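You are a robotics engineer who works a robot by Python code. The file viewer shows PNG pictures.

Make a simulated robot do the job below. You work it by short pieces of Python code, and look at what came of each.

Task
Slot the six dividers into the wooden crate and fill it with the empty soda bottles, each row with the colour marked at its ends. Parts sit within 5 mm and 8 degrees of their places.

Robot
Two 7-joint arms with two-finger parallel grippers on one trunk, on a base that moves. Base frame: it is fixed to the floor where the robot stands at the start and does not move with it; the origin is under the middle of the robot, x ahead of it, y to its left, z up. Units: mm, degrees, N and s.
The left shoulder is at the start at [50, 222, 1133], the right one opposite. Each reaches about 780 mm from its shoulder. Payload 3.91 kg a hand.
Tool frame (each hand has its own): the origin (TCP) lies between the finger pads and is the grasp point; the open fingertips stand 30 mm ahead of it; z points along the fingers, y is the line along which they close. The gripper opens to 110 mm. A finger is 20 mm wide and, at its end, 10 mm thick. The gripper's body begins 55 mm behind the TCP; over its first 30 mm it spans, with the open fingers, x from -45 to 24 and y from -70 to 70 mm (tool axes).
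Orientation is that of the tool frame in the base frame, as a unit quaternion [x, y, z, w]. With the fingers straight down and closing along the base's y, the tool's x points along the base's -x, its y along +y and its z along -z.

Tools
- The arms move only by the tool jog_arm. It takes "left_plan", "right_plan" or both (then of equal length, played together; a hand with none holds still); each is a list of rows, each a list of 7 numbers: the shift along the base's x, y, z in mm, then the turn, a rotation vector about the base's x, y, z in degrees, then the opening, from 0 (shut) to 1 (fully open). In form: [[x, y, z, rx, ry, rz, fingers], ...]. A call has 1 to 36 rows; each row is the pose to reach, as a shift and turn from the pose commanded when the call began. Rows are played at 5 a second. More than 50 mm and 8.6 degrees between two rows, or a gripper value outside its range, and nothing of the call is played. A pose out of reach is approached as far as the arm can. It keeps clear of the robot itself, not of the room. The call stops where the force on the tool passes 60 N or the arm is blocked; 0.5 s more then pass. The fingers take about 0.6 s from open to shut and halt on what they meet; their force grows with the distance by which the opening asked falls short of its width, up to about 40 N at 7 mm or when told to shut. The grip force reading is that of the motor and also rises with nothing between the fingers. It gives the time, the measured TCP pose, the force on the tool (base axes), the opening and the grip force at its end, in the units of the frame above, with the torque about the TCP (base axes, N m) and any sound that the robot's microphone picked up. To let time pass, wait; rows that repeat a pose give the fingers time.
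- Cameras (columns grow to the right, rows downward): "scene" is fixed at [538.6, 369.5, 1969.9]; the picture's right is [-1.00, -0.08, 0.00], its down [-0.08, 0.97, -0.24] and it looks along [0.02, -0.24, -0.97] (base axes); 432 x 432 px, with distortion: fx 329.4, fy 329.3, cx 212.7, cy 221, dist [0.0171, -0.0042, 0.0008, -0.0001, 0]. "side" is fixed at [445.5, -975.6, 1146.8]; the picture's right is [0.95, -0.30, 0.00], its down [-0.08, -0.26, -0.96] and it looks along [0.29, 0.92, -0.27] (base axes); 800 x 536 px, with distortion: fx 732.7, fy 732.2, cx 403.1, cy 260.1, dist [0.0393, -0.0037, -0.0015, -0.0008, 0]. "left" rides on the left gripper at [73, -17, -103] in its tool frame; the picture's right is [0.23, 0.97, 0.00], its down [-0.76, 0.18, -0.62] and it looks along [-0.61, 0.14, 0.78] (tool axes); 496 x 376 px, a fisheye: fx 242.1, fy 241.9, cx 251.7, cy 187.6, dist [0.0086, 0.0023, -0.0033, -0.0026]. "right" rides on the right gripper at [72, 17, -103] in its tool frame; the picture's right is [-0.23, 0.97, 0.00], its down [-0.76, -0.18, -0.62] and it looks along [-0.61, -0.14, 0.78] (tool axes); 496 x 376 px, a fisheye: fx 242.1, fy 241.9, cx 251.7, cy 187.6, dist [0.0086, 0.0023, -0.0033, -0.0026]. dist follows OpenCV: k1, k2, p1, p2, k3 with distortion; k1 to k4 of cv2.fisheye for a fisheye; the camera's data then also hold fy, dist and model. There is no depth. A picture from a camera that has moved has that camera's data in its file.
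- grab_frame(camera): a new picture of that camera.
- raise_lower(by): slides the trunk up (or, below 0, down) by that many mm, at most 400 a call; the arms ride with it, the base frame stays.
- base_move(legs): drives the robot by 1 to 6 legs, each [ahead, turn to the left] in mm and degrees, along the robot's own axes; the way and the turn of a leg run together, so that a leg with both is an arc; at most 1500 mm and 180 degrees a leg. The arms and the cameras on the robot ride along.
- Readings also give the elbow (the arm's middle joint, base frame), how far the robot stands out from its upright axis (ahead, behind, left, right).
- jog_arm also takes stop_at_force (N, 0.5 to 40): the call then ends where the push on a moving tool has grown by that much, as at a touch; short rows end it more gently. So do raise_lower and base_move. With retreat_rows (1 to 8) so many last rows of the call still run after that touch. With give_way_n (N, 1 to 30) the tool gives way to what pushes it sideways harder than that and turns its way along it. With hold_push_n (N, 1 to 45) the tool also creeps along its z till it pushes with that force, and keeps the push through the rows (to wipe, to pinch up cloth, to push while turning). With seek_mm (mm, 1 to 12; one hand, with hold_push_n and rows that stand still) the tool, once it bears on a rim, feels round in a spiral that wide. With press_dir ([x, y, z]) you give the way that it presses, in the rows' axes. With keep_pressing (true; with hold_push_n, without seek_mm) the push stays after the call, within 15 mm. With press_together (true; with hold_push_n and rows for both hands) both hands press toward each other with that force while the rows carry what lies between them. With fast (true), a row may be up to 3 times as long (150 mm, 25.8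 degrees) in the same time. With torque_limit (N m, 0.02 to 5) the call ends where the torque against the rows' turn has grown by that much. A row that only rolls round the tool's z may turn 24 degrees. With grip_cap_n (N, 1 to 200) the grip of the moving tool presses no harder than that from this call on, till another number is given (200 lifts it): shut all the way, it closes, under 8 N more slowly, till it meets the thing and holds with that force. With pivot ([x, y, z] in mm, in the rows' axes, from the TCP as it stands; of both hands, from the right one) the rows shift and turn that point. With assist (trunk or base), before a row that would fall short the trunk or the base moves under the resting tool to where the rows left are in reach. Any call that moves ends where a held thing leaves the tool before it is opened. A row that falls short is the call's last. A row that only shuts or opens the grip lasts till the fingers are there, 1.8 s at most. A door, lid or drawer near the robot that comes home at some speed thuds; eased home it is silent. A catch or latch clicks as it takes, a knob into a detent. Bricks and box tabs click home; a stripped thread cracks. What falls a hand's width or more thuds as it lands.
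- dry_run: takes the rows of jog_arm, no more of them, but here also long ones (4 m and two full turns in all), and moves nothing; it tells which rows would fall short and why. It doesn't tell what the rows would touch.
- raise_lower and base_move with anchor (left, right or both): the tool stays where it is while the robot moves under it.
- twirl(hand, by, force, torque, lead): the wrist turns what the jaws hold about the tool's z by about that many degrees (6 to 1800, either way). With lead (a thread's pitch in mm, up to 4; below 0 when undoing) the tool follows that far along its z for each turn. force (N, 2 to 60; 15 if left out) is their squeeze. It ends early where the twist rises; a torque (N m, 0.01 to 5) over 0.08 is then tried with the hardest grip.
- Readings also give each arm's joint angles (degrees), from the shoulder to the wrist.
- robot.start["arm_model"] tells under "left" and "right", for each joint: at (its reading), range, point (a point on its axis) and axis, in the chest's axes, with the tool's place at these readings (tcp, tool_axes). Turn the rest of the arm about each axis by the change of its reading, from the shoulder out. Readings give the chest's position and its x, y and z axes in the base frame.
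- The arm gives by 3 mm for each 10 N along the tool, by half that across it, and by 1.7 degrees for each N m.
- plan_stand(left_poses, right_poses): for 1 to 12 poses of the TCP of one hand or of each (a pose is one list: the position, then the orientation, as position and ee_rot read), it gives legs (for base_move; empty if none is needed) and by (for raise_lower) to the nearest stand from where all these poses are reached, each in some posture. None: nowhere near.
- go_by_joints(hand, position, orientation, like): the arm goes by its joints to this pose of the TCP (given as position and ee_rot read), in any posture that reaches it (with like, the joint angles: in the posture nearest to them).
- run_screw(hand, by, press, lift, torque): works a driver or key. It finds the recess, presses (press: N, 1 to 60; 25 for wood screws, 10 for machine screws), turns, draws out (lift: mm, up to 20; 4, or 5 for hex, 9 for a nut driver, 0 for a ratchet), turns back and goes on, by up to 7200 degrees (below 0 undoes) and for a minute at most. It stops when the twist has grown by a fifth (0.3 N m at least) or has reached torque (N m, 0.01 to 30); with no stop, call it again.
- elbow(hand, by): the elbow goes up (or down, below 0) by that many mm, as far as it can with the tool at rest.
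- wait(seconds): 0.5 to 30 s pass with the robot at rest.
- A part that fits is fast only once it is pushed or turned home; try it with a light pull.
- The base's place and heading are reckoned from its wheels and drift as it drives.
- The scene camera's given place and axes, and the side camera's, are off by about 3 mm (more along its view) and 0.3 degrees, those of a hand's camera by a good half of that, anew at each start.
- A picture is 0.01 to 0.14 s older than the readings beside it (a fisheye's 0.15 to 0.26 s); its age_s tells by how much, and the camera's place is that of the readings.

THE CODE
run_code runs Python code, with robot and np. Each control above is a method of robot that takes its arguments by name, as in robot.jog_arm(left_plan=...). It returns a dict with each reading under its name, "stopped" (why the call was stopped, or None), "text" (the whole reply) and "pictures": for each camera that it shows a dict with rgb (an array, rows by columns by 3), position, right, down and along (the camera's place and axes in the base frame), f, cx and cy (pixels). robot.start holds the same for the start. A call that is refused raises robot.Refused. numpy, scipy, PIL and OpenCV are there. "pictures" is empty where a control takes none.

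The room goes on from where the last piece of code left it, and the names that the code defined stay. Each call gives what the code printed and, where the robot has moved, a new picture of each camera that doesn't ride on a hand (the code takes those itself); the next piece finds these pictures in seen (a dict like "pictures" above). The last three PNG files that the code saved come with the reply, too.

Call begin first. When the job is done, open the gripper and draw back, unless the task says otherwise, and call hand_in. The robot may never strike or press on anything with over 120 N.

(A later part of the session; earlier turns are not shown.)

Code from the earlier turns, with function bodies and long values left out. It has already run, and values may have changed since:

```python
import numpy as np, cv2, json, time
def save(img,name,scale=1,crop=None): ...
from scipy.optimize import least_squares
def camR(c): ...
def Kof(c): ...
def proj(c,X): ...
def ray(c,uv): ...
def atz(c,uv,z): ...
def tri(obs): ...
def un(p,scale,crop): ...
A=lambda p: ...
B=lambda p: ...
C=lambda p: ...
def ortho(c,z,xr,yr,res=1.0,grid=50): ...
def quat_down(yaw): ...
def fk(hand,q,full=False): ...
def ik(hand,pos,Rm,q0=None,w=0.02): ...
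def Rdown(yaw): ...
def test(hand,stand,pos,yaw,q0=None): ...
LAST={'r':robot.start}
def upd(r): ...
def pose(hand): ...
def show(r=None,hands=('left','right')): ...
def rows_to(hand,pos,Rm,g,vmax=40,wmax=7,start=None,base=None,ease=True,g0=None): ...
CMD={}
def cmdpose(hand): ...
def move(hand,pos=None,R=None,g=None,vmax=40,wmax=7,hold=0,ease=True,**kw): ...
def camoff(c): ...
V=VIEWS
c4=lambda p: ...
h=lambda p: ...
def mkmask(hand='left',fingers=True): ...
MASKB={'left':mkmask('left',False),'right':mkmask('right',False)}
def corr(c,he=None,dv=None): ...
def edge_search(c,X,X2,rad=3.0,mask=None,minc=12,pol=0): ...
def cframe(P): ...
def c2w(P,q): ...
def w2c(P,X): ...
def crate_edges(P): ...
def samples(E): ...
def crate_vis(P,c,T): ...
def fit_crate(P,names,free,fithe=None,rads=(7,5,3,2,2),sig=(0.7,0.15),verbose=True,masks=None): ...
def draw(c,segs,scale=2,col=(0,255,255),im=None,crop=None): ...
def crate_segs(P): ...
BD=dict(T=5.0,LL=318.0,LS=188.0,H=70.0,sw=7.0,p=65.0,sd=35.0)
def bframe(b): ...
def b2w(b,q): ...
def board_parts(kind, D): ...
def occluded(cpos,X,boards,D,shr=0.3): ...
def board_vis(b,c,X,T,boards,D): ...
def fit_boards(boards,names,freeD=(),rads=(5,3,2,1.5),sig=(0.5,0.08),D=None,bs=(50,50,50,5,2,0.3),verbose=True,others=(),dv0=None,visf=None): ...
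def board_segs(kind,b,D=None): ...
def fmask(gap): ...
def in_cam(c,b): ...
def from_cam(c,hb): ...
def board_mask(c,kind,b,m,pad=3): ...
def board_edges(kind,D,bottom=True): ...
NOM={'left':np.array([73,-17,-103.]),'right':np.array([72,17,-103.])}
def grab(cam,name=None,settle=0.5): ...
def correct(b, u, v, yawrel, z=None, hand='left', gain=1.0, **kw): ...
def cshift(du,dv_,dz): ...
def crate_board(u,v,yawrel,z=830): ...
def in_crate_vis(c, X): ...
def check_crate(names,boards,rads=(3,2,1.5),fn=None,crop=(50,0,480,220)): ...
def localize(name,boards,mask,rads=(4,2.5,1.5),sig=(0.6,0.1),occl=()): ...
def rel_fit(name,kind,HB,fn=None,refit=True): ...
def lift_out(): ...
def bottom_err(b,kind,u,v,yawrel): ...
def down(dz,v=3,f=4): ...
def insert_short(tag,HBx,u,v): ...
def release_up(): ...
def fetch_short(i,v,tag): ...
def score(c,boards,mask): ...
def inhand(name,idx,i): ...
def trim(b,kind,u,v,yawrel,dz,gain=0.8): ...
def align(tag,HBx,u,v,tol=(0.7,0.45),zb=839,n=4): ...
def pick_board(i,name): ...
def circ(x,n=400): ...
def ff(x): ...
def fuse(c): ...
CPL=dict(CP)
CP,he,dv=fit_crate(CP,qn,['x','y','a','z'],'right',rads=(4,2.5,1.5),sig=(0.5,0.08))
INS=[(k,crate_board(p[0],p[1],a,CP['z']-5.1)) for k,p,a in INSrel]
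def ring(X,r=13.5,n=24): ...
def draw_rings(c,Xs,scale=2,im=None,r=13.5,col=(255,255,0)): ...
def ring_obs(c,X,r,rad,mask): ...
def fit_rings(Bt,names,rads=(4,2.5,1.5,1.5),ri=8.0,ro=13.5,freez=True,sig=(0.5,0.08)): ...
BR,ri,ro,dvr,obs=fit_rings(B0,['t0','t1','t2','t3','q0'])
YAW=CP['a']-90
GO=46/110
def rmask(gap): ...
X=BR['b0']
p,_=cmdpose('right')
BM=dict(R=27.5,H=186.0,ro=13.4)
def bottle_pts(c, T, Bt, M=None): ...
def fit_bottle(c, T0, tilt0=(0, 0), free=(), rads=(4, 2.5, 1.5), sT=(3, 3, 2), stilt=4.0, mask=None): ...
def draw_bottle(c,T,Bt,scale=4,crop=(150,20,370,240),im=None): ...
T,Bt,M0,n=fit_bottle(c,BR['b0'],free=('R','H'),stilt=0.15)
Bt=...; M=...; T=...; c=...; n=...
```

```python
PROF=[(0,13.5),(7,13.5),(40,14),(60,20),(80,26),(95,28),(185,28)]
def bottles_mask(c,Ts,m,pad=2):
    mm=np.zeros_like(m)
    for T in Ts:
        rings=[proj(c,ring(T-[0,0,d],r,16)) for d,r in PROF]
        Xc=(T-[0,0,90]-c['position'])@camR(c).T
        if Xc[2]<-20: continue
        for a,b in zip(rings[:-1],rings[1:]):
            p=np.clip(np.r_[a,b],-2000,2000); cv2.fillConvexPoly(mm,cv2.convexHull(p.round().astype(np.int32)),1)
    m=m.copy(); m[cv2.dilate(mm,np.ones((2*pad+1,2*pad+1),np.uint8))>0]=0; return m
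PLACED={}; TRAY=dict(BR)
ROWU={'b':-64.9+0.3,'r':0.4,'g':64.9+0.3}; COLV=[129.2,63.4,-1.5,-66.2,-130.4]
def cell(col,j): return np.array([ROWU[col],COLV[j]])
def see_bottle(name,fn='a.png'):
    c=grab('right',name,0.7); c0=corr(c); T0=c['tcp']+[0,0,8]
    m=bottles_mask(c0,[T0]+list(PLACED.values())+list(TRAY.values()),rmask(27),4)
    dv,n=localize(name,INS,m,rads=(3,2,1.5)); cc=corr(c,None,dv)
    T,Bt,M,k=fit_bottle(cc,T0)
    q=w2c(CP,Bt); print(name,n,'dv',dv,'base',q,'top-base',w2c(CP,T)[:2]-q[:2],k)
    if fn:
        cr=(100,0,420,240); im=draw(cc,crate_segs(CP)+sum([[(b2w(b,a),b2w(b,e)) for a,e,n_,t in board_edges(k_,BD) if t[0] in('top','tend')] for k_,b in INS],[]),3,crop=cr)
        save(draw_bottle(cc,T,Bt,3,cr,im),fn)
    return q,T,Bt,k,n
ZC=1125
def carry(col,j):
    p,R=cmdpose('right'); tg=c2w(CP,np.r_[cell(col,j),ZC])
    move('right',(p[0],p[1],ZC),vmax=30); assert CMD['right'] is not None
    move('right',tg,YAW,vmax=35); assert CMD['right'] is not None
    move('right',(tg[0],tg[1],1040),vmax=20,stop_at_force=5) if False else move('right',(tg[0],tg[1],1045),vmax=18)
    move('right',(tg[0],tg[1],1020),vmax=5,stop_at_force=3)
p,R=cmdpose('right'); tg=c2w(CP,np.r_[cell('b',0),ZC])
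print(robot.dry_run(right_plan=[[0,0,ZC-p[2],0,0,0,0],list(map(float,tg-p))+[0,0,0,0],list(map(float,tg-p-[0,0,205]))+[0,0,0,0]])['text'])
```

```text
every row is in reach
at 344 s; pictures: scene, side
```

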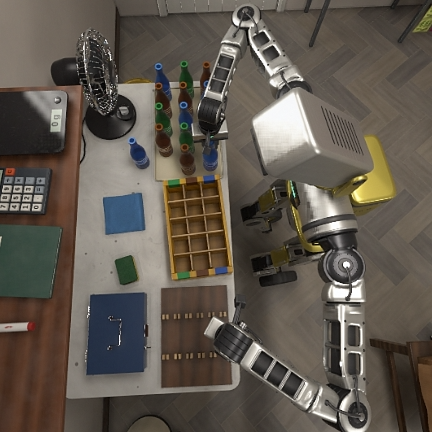

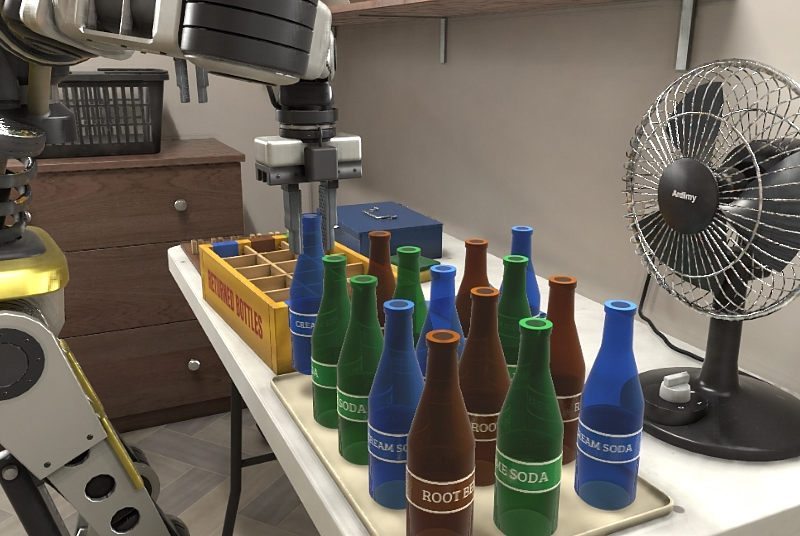

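```python
move('left',(490,560,1085),70)
TRAY.pop('b0')
carry('b',0); show()
q,T,Bt,k,n=see_bottle('v0')
```

```text
left [489.7, 559.9, 1087.0] ypr [70.2 -0.  -0.2] F [-0.2, 0.2, 0.2] T [0.03, 0.02, 0.0] gap 22.6 0.0 q [79.7, 84.4, -61.6, 102.7, -86.9, 107.7, -106.4]
right [523.5, 214.9, 1019.9] ypr [-77.9   0.    0. ] F [0.1, -0.1, -2.8] T [-0.02, 0.02, 0.01] gap 27.8 26.4 q [96.6, -4.1, -91.2, 97.4, -83.7, 87.5, 14.2]
  t 353.1 stopped None base [253.9, 28.5, 14.9] chest [253.9, 33.5, 1187.2] {}
v0 192 dv [ 0.54 -0.15  0.41  0.04 -0.08 -0.08] base [-63.43 131.58 844.68] top-base [-3.39 -2.05] [13, 4, 6]
at 354 s; pictures: scene, side, a.png
```

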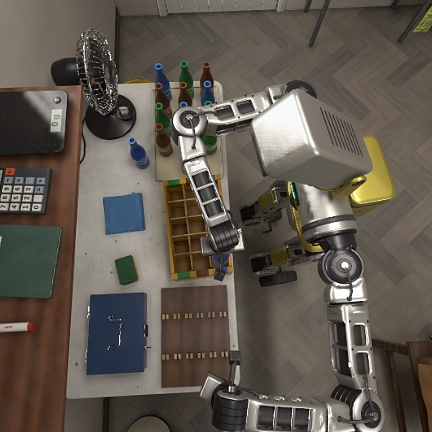

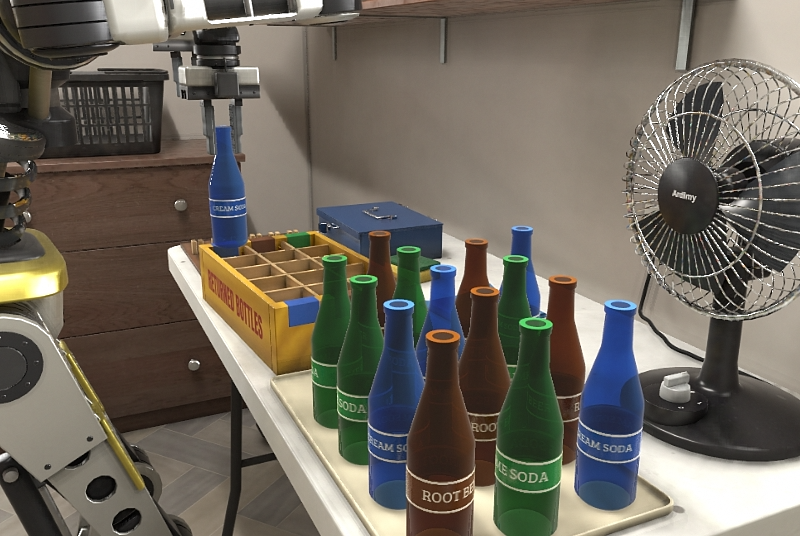

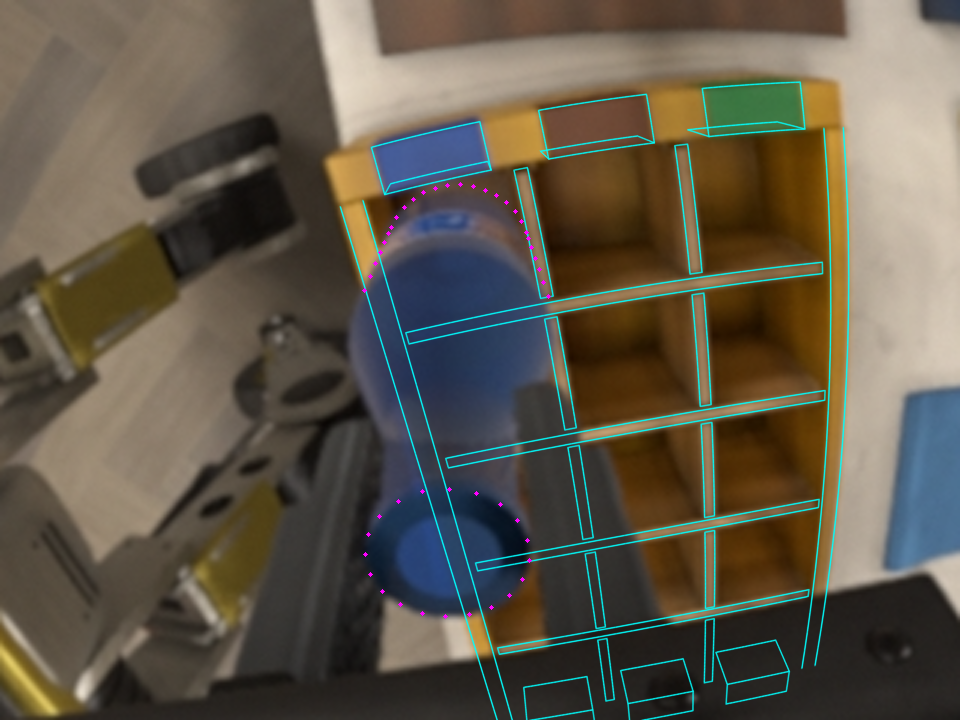

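```python
def hand_bottle(name):
    c=corr(V[name]); T,Bt,M,n=fit_bottle(c,V[name]['tcp']+[0,0,8]); Rc=camR(c)
    print(name,'tilt',(Bt-T)[:2],n,'top in tool',V[name]['Rt'].T@(T-V[name]['tcp']))
    return Rc@(T-c['position']),Rc@(Bt-c['position']),n
def see_bottle(name,hb,fn='a.png',new=True):
    c=grab('right',name,0.7) if new else V[name]; c0=corr(c); T0=c['tcp']+[0,0,8]
    m=bottles_mask(c0,[T0]+list(PLACED.values())+list(TRAY.values()),rmask(27),4)
    dv,n=localize(name,INS,m,rads=(3,2,1.5)); cc=corr(c,None,dv)
    T=cc['position']+camR(cc).T@hb[0]; Bt=cc['position']+camR(cc).T@hb[1]
    q=w2c(CP,Bt); print(name,n,'dv',dv,'base',q,'top-base',w2c(CP,T)[:2]-q[:2])
    if fn:
        cr=(100,0,420,240); im=draw(cc,crate_segs(CP)+sum([[(b2w(b,a),b2w(b,e)) for a,e,n_,t in board_edges(k_,BD) if t[0] in('top','tend')] for k_,b in INS],[]),3,crop=cr)
        save(draw_bottle(cc,T,Bt,3,cr,im),fn)
    return q,T,Bt,n
hb=hand_bottle('u3')
q,T,Bt,n=see_bottle('v0',hb,new=False)
V['s1']=dict(seen['side']); m=np.zeros((536,800),np.uint8); m[225:335,195:400]=1; V['s1']['mask']=bottles_mask(V['s1'],[T]+list(TRAY.values()),m,3)
best=[]
for dx in(-3,0,3):
  for dz in(-3,0,3,6):
    cs=dict(V['s1']); cs['position']=cs['position']+[dx,0,dz]; X,D,Tg=samples(crate_edges(CP)); Xw=c2w(CP,X)
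    uv,nn,ok=edge_search(cs,Xw,c2w(CP,X+D*.5),2,cs['mask']); e=((proj(cs,Xw)-uv)*nn).sum(1); best.append((np.exp(-(e[ok]/0.6)**2).sum(),dx,dz))
print(sorted(best)[::-1][:3]); _,dx,dz=max(best); V['s1']['position']=V['s1']['position']+[dx,0,dz]
dvs,n=localize('s1',INS,V['s1']['mask'],rads=(1.5,1.5,1.5),sig=(3,0.2)); print(dvs,n)
SIDE=corr(V['s1'],None,dvs)
cr=(190,110,400,335); im=draw(SIDE,crate_segs(CP),4,crop=cr); save(draw_bottle(SIDE,T,Bt,4,cr,im),'b.png')
```

```text
u3 tilt [0.42 0.2 ] [10, 13, 6] top in tool [  1.33  -0.62 -10.34]
v0 192 dv [ 0.54 -0.15  0.41  0.04 -0.08 -0.08] base [-65.86 129.6  844.77] top-base [-0.76 -0.15]
[(np.float64(35.940657167468004), -3, -3), (np.float64(19.70426195431857), -3, 3), (np.float64(18.671401718819606), 0, 3)]
[-1.12 -1.47 -0.77 -0.15 -0.21 -0.1 ] 267
at 354 s; pictures: a.png, b.png
```

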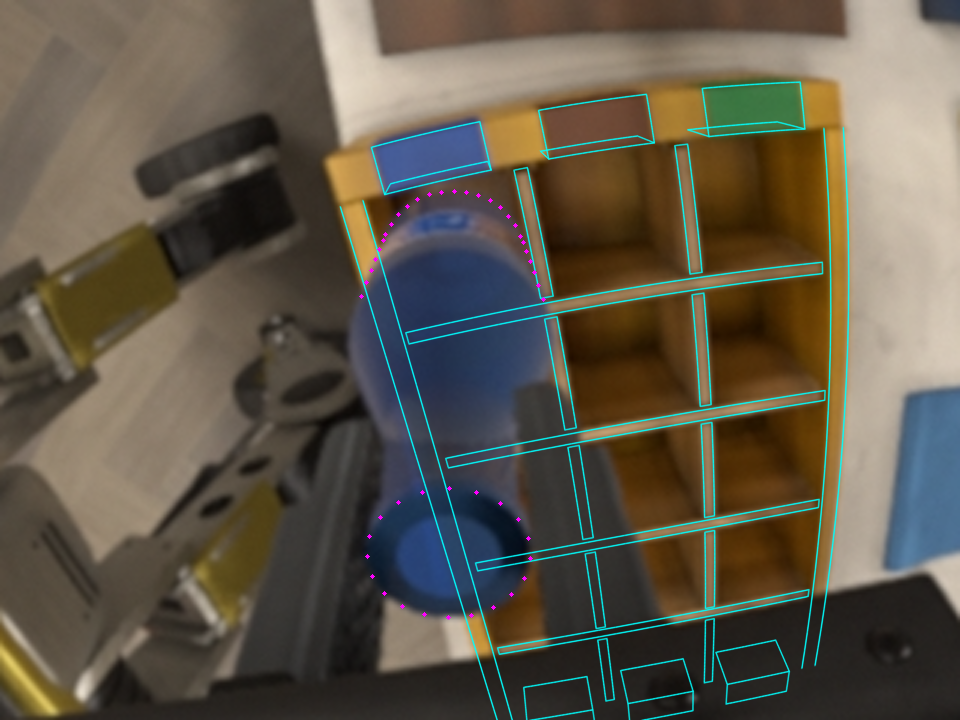

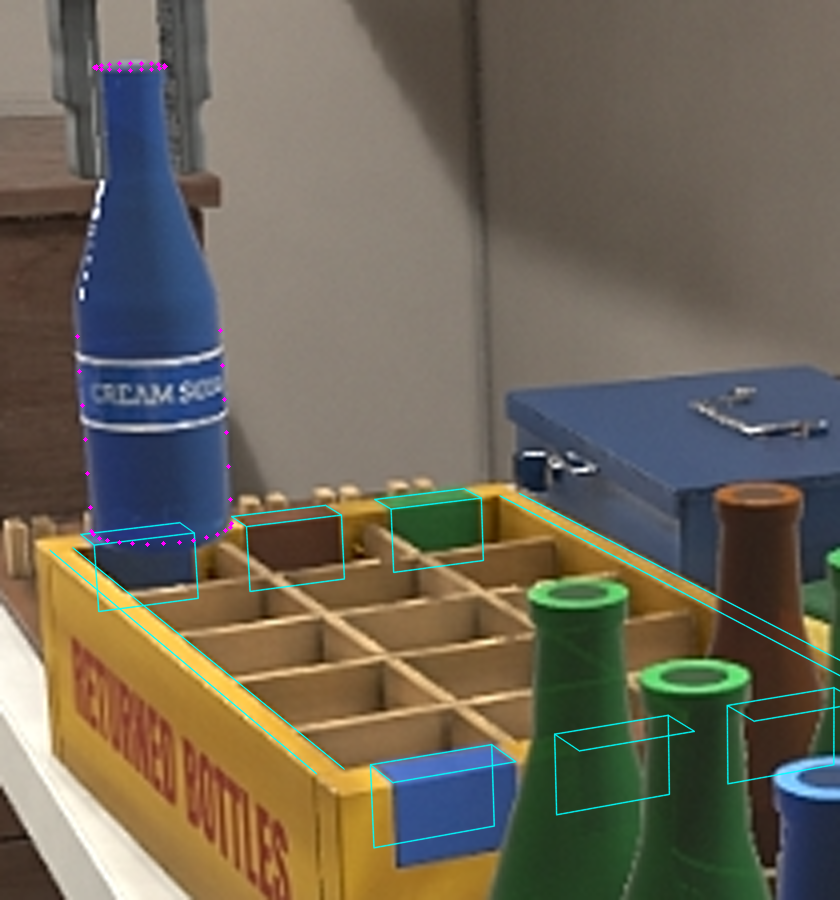

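```python
ZF=CP['z']-84.3
def rdown(dz,v,f,sh=(0,0)):
    p,_=cmdpose('right'); r=move('right',p+cshift(sh[0],sh[1],-dz),vmax=v,ease=False,stop_at_force=f); return not r['stopped']
def place(tag,col,j,hb,q=None):
    tg=cell(col,j)
    for k in range(4):
        if q is None: q,T,Bt,n=see_bottle(f'{tag}a{k}',hb)
        e=q[:2]-tg
        if np.abs(e).max()<0.9: break
        if not rdown(max(0.5,min(3,q[2]-CP['z']-3)),2,3,-e*0.85): return False
        q=None
    if q is None: q,T,Bt,n=see_bottle(f'{tag}ax',hb)
    if np.abs(q[:2]-tg).max()>1.6: print('not aligned'); return False
    if not rdown(q[2]-CP['z']+20,3,3): show(hands=['right']); return False
    if not rdown(CP['z']-20-ZF-6,5,4): show(hands=['right']); return False
    rdown(14,1.2,4); show(hands=['right'])
    q,T,Bt,n=see_bottle(f'{tag}e',hb)
    if q[2]>ZF+3.5: print('too high'); return False
    return T
def let_go(name,T):
    move('right',g=31/110,hold=1); move('right',g=GO,hold=2)
    PLACED[name]=T
    p,_=cmdpose('right'); move('right',p+[0,0,55],vmax=15); return True
T=place('v1','b',0,hb,q); print(T)
if T is not False: let_go('b0',T); c=grab('right','v2',0.5); save(c['rgb'],'b.png',2)
```

```text
v1a1 178 dv [-0.21 -0.23  0.02  0.04  0.04 -0.08] base [-63.54 129.43 841.76] top-base [-0.46 -0.38]
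v1a2 180 dv [ 0.03 -0.06  0.56  0.04 -0.01 -0.04] base [-64.26 129.32 838.92] top-base [-0.54 -0.21]
!! right stopped: stopped in row 4 (right hand): the force on the tool changed by as much as was asked; the commanded pose now lies on the row's line, as far along as the tool got at [525.8 212.8 928.5] aim [526.14 214.61 915.49] F [0.4, 0.5, -2.5]
right [525.8, 212.8, 928.5] ypr [-77.9   0.    0. ] F [0.4, 0.5, -2.5] T [-0.03, -0.01, -0.05] gap 27.8 26.4 q [88.0, -4.9, -101.2, 96.1, -93.3, 79.3, 14.4]
  t 362.9 stopped stopped in row 4 (right hand): the force on the tool changed by as much as was asked; the commanded pose now lies on the row's line, as far along as the tool got base [253.9, 28.5, 14.9] chest [253.9, 33.5, 1187.2] {}
v1e 155 dv [-0.23  0.16 -0.15  0.08  0.   -0.02] base [-64.62 128.39 752.55] top-base [-0.55 -0.48]
too high
False
at 364 s; pictures: scene, side, a.png
```

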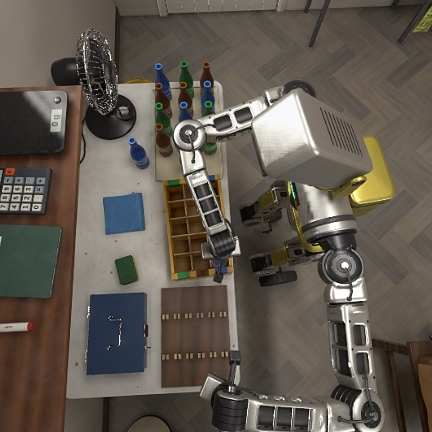

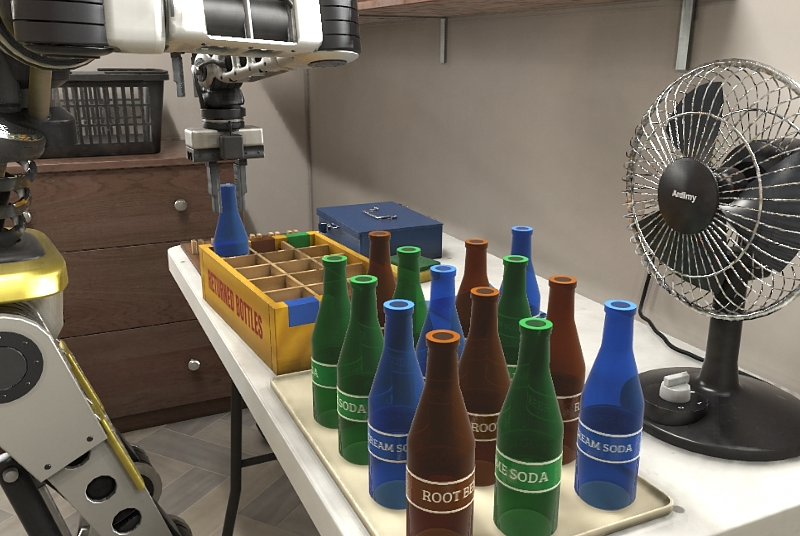

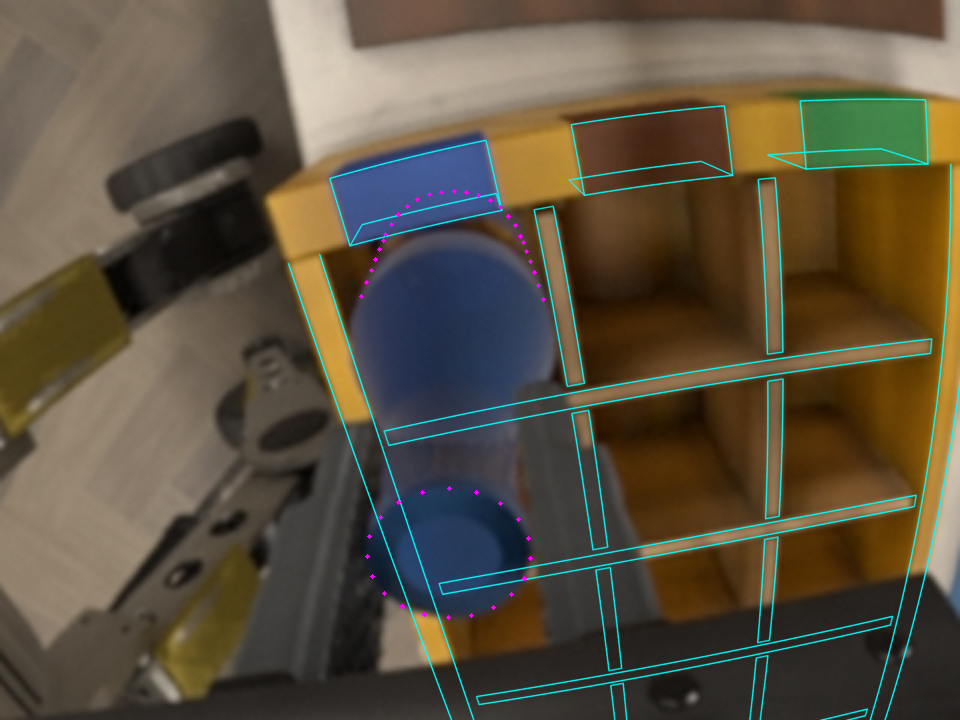

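```python
rdown(8,0.8,8); show(hands=['right'])
q,T,Bt,n=see_bottle('v1f',hb)
# the crate's floor line on the end wall, from an early view
c=corr(V['c6']); 
for uv in [(655,165),(635,215)]:
    d=ray(c,h(uv))[0]; o=w2c(CPL,c['position']); dd=cframe(CPL)[1]@d; t=(CPL['Li']-o[1])/dd[1]; print('floor below rim',CPL['z']-(o+dd*t)[2])
save(c['rgb'],'b.png',6,(280,40,380,170))
```

```text
!! right stopped: stopped in row 6 (right hand): the force on the tool changed by as much as was asked; the commanded pose now lies on the row's line, as far along as the tool got at [525.7 212.8 928.5] aim [526.  212.8 920.6] F [0.0, -1.1, -2.0]
right [525.7, 212.8, 928.5] ypr [-77.9   0.    0. ] F [0.0, -1.1, -2.0] T [-0.04, 0.02, -0.01] gap 27.8 26.3 q [88.0, -4.9, -101.2, 96.0, -93.3, 79.3, 14.4]
  t 365.3 stopped stopped in row 6 (right hand): the force on the tool changed by as much as was asked; the commanded pose now lies on the row's line, as far along as the tool got base [253.9, 28.5, 14.9] chest [253.9, 33.5, 1187.1] {}
v1f 151 dv [-0.27  0.15 -0.17  0.09 -0.01 -0.02] base [-64.67 128.55 752.51] top-base [-0.6  -0.51]
floor below rim 82.64616492948448
floor below rim 85.86892422943072
at 366 s; pictures: scene, side, a.png, b.png
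```

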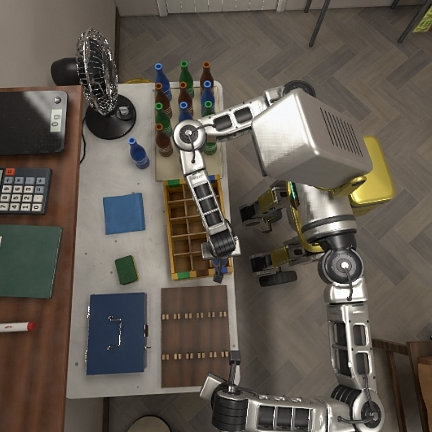

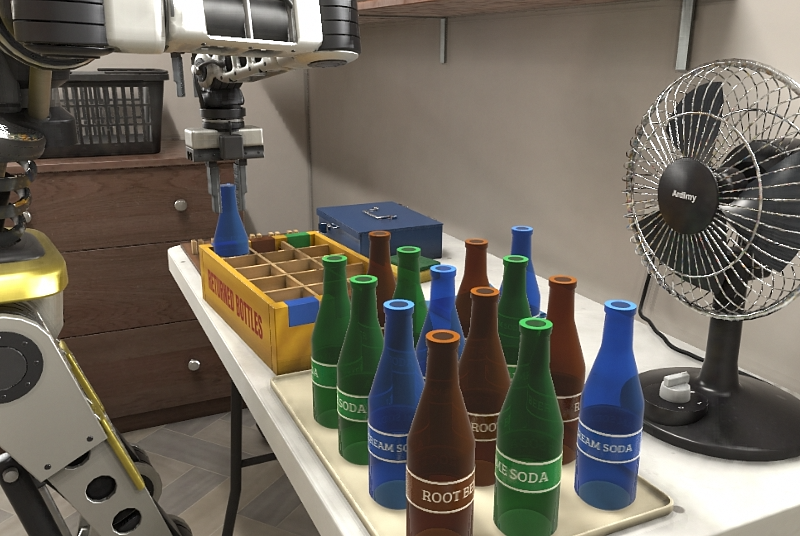

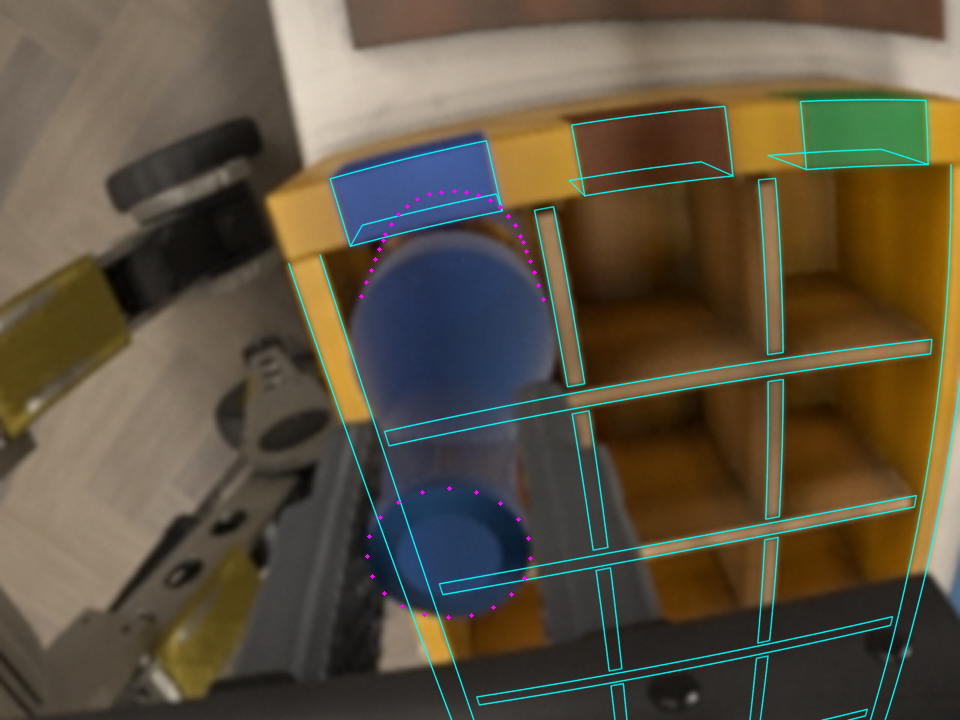

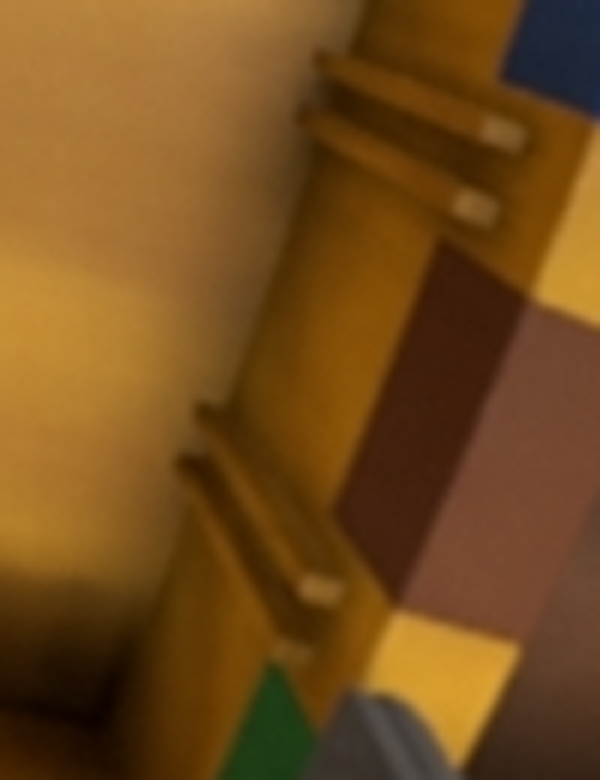

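```python
ZF=751.5
let_go('b0',T-[0,0,0.7]); c=grab('right','v2',0.5)
X,_,_,_,_=fit_rings({'b0':PLACED['b0']},['v2'],rads=(2,1.5)); print('placed',w2c(CP,X['b0']))
def pick_bottle(k,yaw=None,zapp=1000):
    yaw=YAW if yaw is None else yaw; X=TRAY[k]
    p,_=cmdpose('right'); 
    if p[2]<zapp-1: move('right',(p[0],p[1],zapp))
    move('right',(X[0],X[1],zapp),yaw,g=GO,vmax=40); assert CMD['right'] is not None
    move('right',(X[0],X[1],972),vmax=14)
    move('right',(X[0],X[1],X[2]-8),vmax=8,stop_at_force=4); assert CMD['right'] is not None
    c=grab('right',k+'p0',0.6); T,Bt,M,n=fit_bottle(corr(c),X,stilt=0.2)
    e=c['Rt'].T@(T-c['tcp']); cc=corr(c); tcp=cc['position']-c['Rt']@NOM['right']; e=c['Rt'].T@(T-tcp); print(k,'top in tool',e,n)
    assert np.abs(e[:2]).max()<4.5
    p,R=cmdpose('right'); move('right',p+R@np.array([e[0],e[1],0])*0.7,g=34/110,hold=2)
    move('right',g=0,hold=5,grip_cap_n=30); gap=LAST['r']['right_finger_gap']
    assert 24<gap<30,gap
    p,_=cmdpose('right'); move('right',p+[0,0,25],vmax=8); TRAY.pop(k)
    c=grab('right',k+'p1',1.0); print('gap',gap,'F',LAST['r']['right_contact_force'])
    hb=hand_bottle(k+'p1'); cc=corr(c); save(draw_bottle(cc,cc['position']+camR(cc).T@hb[0],cc['position']+camR(cc).T@hb[1],3),'b.png')
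    return hb
hb=pick_bottle('r1'); carry('r',0); T=place('r1','r',0,hb); print(T)
if T is not False: let_go('r1',T-[0,0,0.7])
```

```text
placed [-64.72 128.19 937.5 ]
r1 top in tool [ 0.29  0.09 -8.27] [14, 13, 6]
gap 26.7 F [-0.4, -0.6, -3.0]
r1p1 tilt [-0.06 -0.09] [11, 13, 4] top in tool [ 0.03  0.19 -7.59]
r1a0 79 dv [-0.    0.07 -0.34  0.04 -0.01  0.02] base [  0.54 130.17 841.26] top-base [-0.14 -0.02]
r1a1 78 dv [ 0.16 -0.33 -0.13 -0.01 -0.04  0.02] base [ -0.23 129.52 838.05] top-base [-0.13  0.08]
!! right stopped: stopped in row 7 (right hand): the force on the tool changed by as much as was asked; the commanded pose now lies on the row's line, as far along as the tool got at [588.5 229.4 930.4] aim [589.48 227.83 922.45] F [-0.1, -0.4, -3.0]
right [588.5, 229.4, 930.4] ypr [-77.9   0.    0. ] F [-0.1, -0.4, -3.0] T [0.0, 0.0, -0.01] gap 26.6 27.2 q [92.7, -5.4, -105.2, 83.5, -85.5, 75.0, 1.0]
  t 398.6 stopped stopped in row 7 (right hand): the force on the tool changed by as much as was asked; the commanded pose now lies on the row's line, as far along as the tool got base [253.9, 28.5, 14.9] chest [255.7, 33.5, 1184.7] {}
r1e 75 dv [ 0.49  0.13 -0.2   0.04 -0.01  0.02] base [  0.87 130.15 752.2 ] top-base [-0.02 -0.06]
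[589.67 229.63 937.43]
at 403 s; pictures: scene, side, b.png, a.png
```

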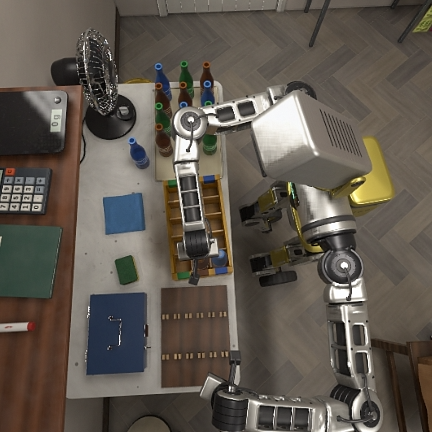

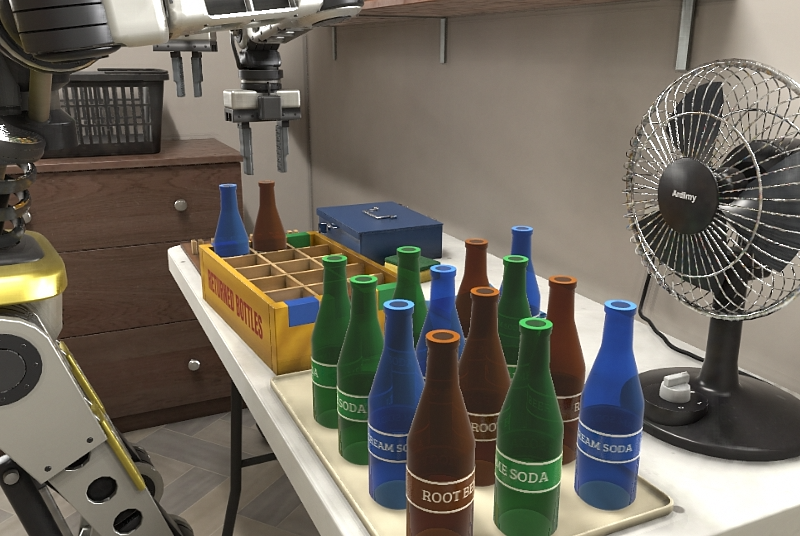

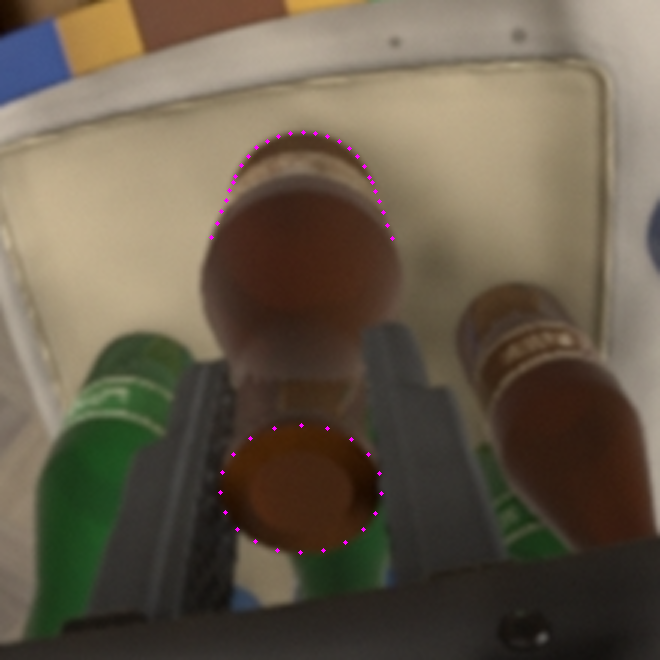

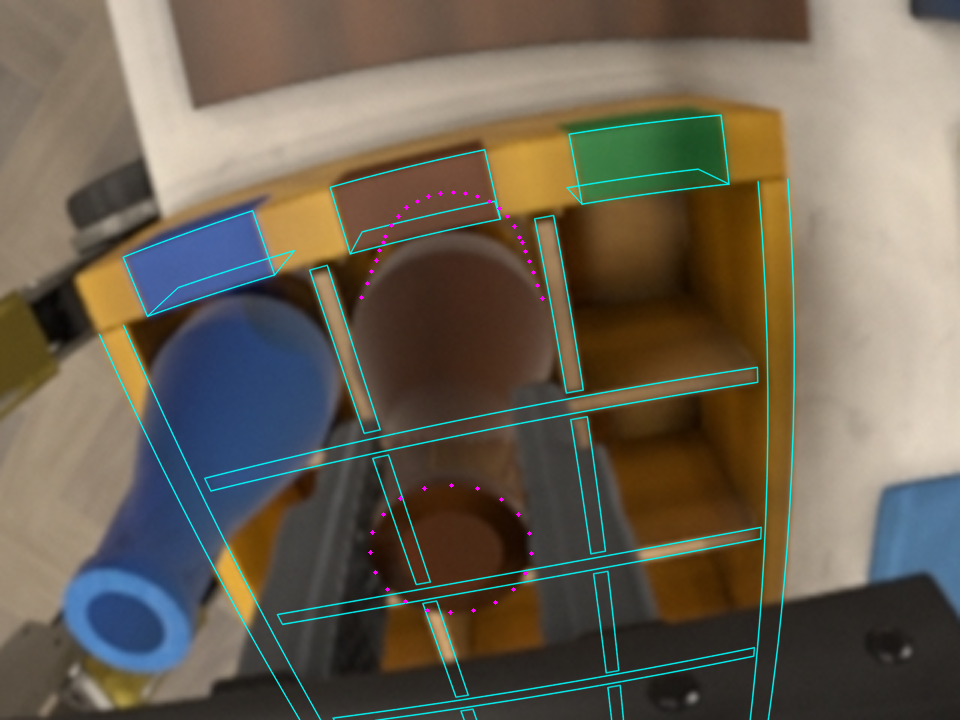

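```python
def do(k,j,**kw):
    hb=pick_bottle(k,**kw)
    assert hb[2][1]>=8,'poor base fit'
    carry(k[0],j); T=place(k,k[0],j,hb)
    if T is False: LAST['hb']=hb; raise RuntimeError('not placed '+k)
    let_go(k,T-[0,0,0.7])
do('g2',0); do('g0',1)
```

```text
g2 top in tool [ 0.95 -2.15 -6.03] [16, 14, 4]
gap 26.5 F [0.1, 0.5, -3.5]
g2p1 tilt [0.47 0.19] [14, 13, 3] top in tool [-0.53 -0.84 -6.16]
g2a0 54 dv [ 0.4  -0.56 -0.43  0.01 -0.07 -0.  ] base [ 65.57 127.05 840.71] top-base [-0.75  0.01]
g2a1 50 dv [ 0.63 -1.84 -0.49 -0.17 -0.13  0.02] base [ 66.22 128.08 837.96] top-base [-0.88  0.56]
g2a2 47 dv [ 0.28 -1.7   0.38 -0.23 -0.03  0.02] base [ 64.95 128.16 835.46] top-base [-0.53  0.57]
g2a3 45 dv [ 0.58 -1.53  0.04 -0.17 -0.09 -0.  ] base [ 65.07 129.15 834.45] top-base [-0.53  0.65]
!! right stopped: stopped in row 8 (right hand): the force on the tool changed by as much as was asked; the commanded pose now lies on the row's line, as far along as the tool got at [651.2 245.5 931.9] aim [651.08 245.59 923.29] F [0.3, -0.2, -3.3]
right [651.2, 245.5, 931.9] ypr [-77.9   0.    0. ] F [0.3, -0.2, -3.3] T [0.02, -0.01, -0.04] gap 26.6 27.2 q [93.4, -8.3, -107.6, 67.6, -79.8, 74.7, -13.0]
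  t 435.1 stopped stopped in row 8 (right hand): the force on the tool changed by as much as was asked; the commanded pose now lies on the row's line, as far along as the tool got base [253.9, 28.5, 14.9] chest [254.9, 33.0, 1183.4] {}
g2e 23 dv [ 0.11 -0.15  0.31 -0.03  0.02  0.08] base [ 64.46 131.71 752.33] top-base [-0.48  0.01]
g0 top in tool [ 1.37 -0.8  -8.  ] [10, 14, 5]
gap 26.7 F [-0.4, 1.3, -3.1]
g0p1 tilt [-0.09 -0.3 ] [7, 13, 4] top in tool [-0.69 -0.4  -6.75]
g0a0 151 dv [ 0.29  0.24  0.2   0.03 -0.04  0.05] base [ 65.71  62.45 841.52] top-base [0.15 0.17]
g0a1 153 dv [-0.09  0.24  0.1   0.03 -0.01  0.1 ] base [ 65.26  62.51 838.39] top-base [0.14 0.23]
!! right stopped: stopped in row 8 (right hand): the force on the tool changed by as much as was asked; the commanded pose now lies on the row's line, as far along as the tool got at [666.7 178.6 930.9] aim [665.94 178.55 922.11] F [-0.6, -0.4, -2.1]
right [666.7, 178.6, 930.9] ypr [-78.    0.1   0.1] F [-0.6, -0.4, -2.1] T [0.0, -0.02, 0.0] gap 26.7 26.1 q [93.8, 5.5, -106.5, 82.7, -84.0, 74.6, -11.1]
  t 469.1 stopped stopped in row 8 (right hand): the force on the tool changed by as much as was asked; the commanded pose now lies on the row's line, as far along as the tool got base [253.9, 28.5, 14.9] chest [255.9, 33.5, 1181.5] {}
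g0e 128 dv [-0.15 -0.46 -0.42 -0.03  0.06  0.03] base [ 64.55  63.17 752.35] top-base [0.4  0.38]
at 473 s; pictures: scene, side, b.png, a.png
```

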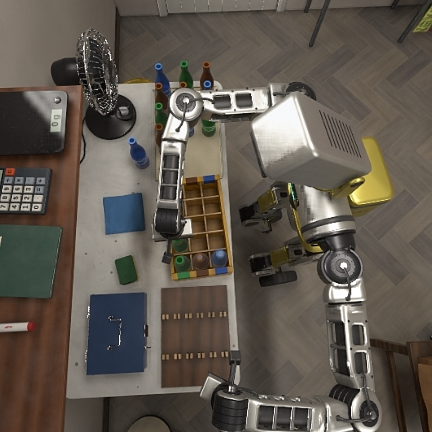

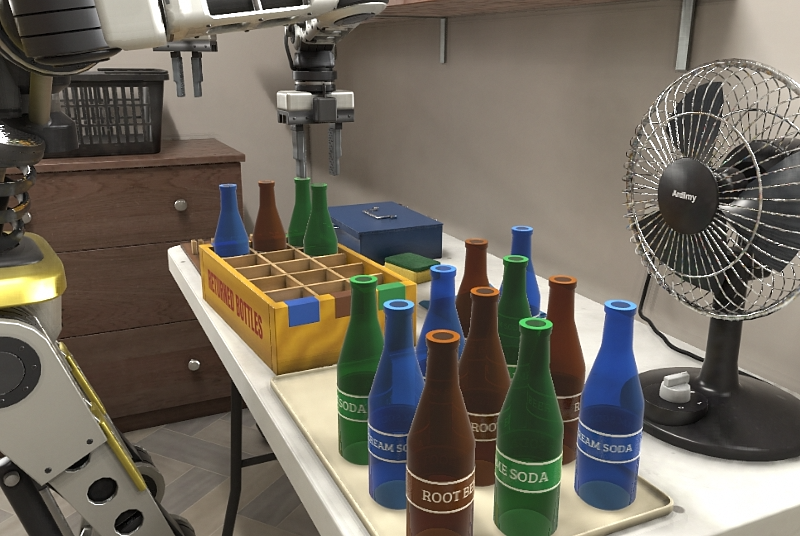

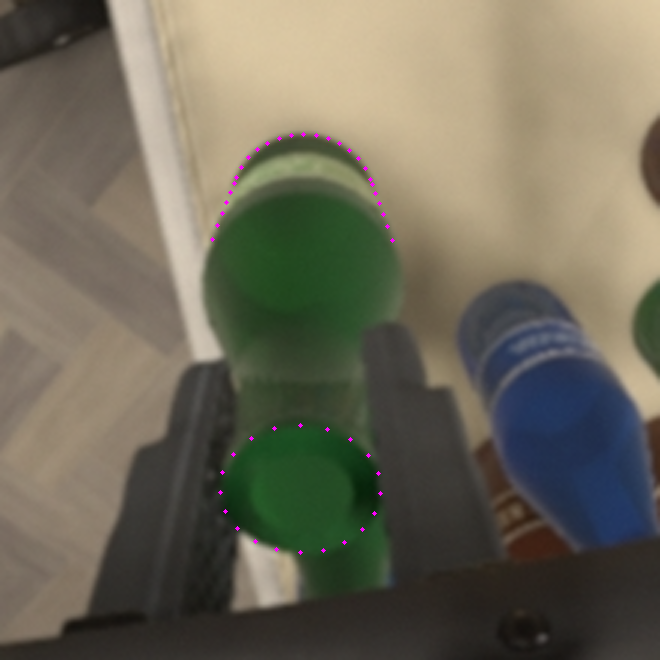

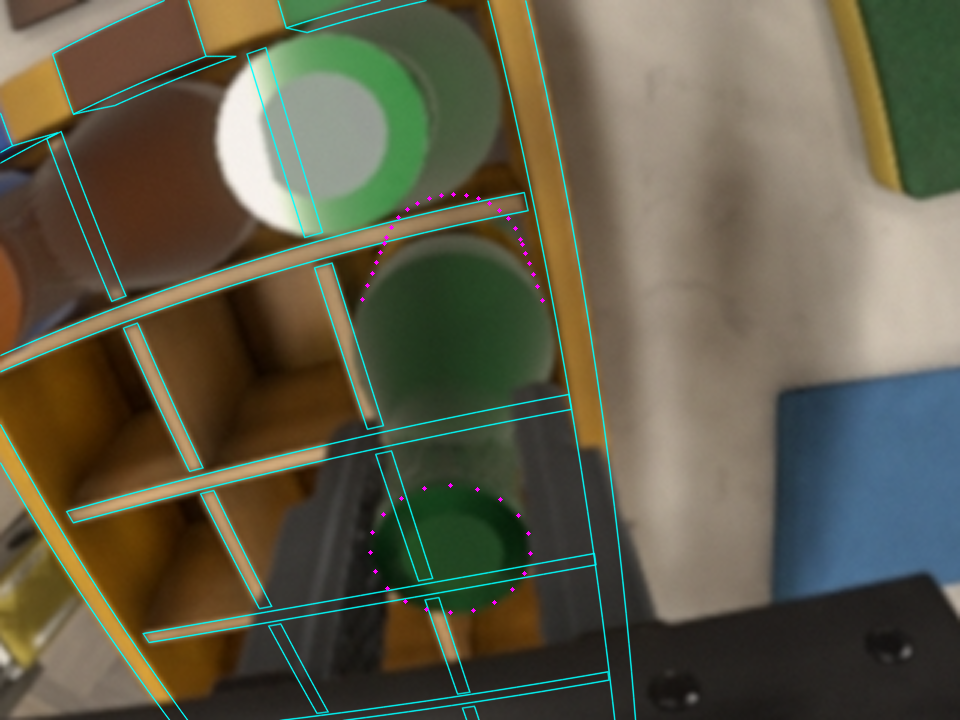

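```python
do('r3',1)
X=TRAY['b4']
move('right',(700,-60,1010),YAW+30)
move('right',(780,X[1],1000),0,g=64/110)
move('right',(790,X[1],X[2]-8),vmax=15)
c=grab('right','b4s',0.8); show(hands=['right'])
save(draw_rings(corr(c),[X]),'c.png')
```

```text
r3 top in tool [ 2.8   1.14 -8.09] [14, 13, 4]
gap 26.9 F [0.4, -0.5, -3.0]
r3p1 tilt [0.06 0.08] [10, 13, 5] top in tool [ 0.43 -0.22 -7.91]
r3a0 124 dv [ 0.06  0.13  0.74 -0.02 -0.03  0.02] base [  0.43  62.34 841.47] top-base [-0.14  0.21]
r3a1 121 dv [ 0.2   0.14  0.83 -0.03 -0.04  0.05] base [  0.31  62.45 839.36] top-base [0.08 0.15]
r3a2 110 dv [ 0.25  0.31  0.26  0.01 -0.05  0.01] base [ -0.07  63.92 836.27] top-base [-0.16  0.17]
!! right stopped: stopped in row 7 (right hand): the force on the tool changed by as much as was asked; the commanded pose now lies on the row's line, as far along as the tool got at [602.6 165.4 930.2] aim [602.86 166.   921.23] F [1.0, 0.4, -3.5]
right [602.6, 165.4, 930.2] ypr [-78.   -0.1  -0.1] F [1.0, 0.4, -3.5] T [-0.01, 0.02, -0.01] gap 26.9 27.1 q [100.2, 5.1, -111.8, 97.5, -82.0, 68.3, 1.8]
  t 503.4 stopped stopped in row 7 (right hand): the force on the tool changed by as much as was asked; the commanded pose now lies on the row's line, as far along as the tool got base [253.9, 28.5, 14.9] chest [255.5, 32.6, 1178.5] {}
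r3e 68 dv [-0.07 -0.04  0.34  0.02  0.01  0.02] base [ -0.39  64.88 752.65] top-base [ 0.07 -0.02]
right [790.2, -155.2, 920.8] ypr [-0.1 -0.1  0. ] F [-0.4, 0.3, -0.5] T [0.02, -0.03, 0.05] gap 63.7 0.2 q [96.6, 56.6, -112.6, 92.3, -87.0, 72.7, -130.3]
  t 513.6 stopped None base [253.9, 28.5, 14.9] chest [254.6, 31.9, 1181.9] {}
at 514 s; pictures: scene, side, b.png, a.png, c.png
```

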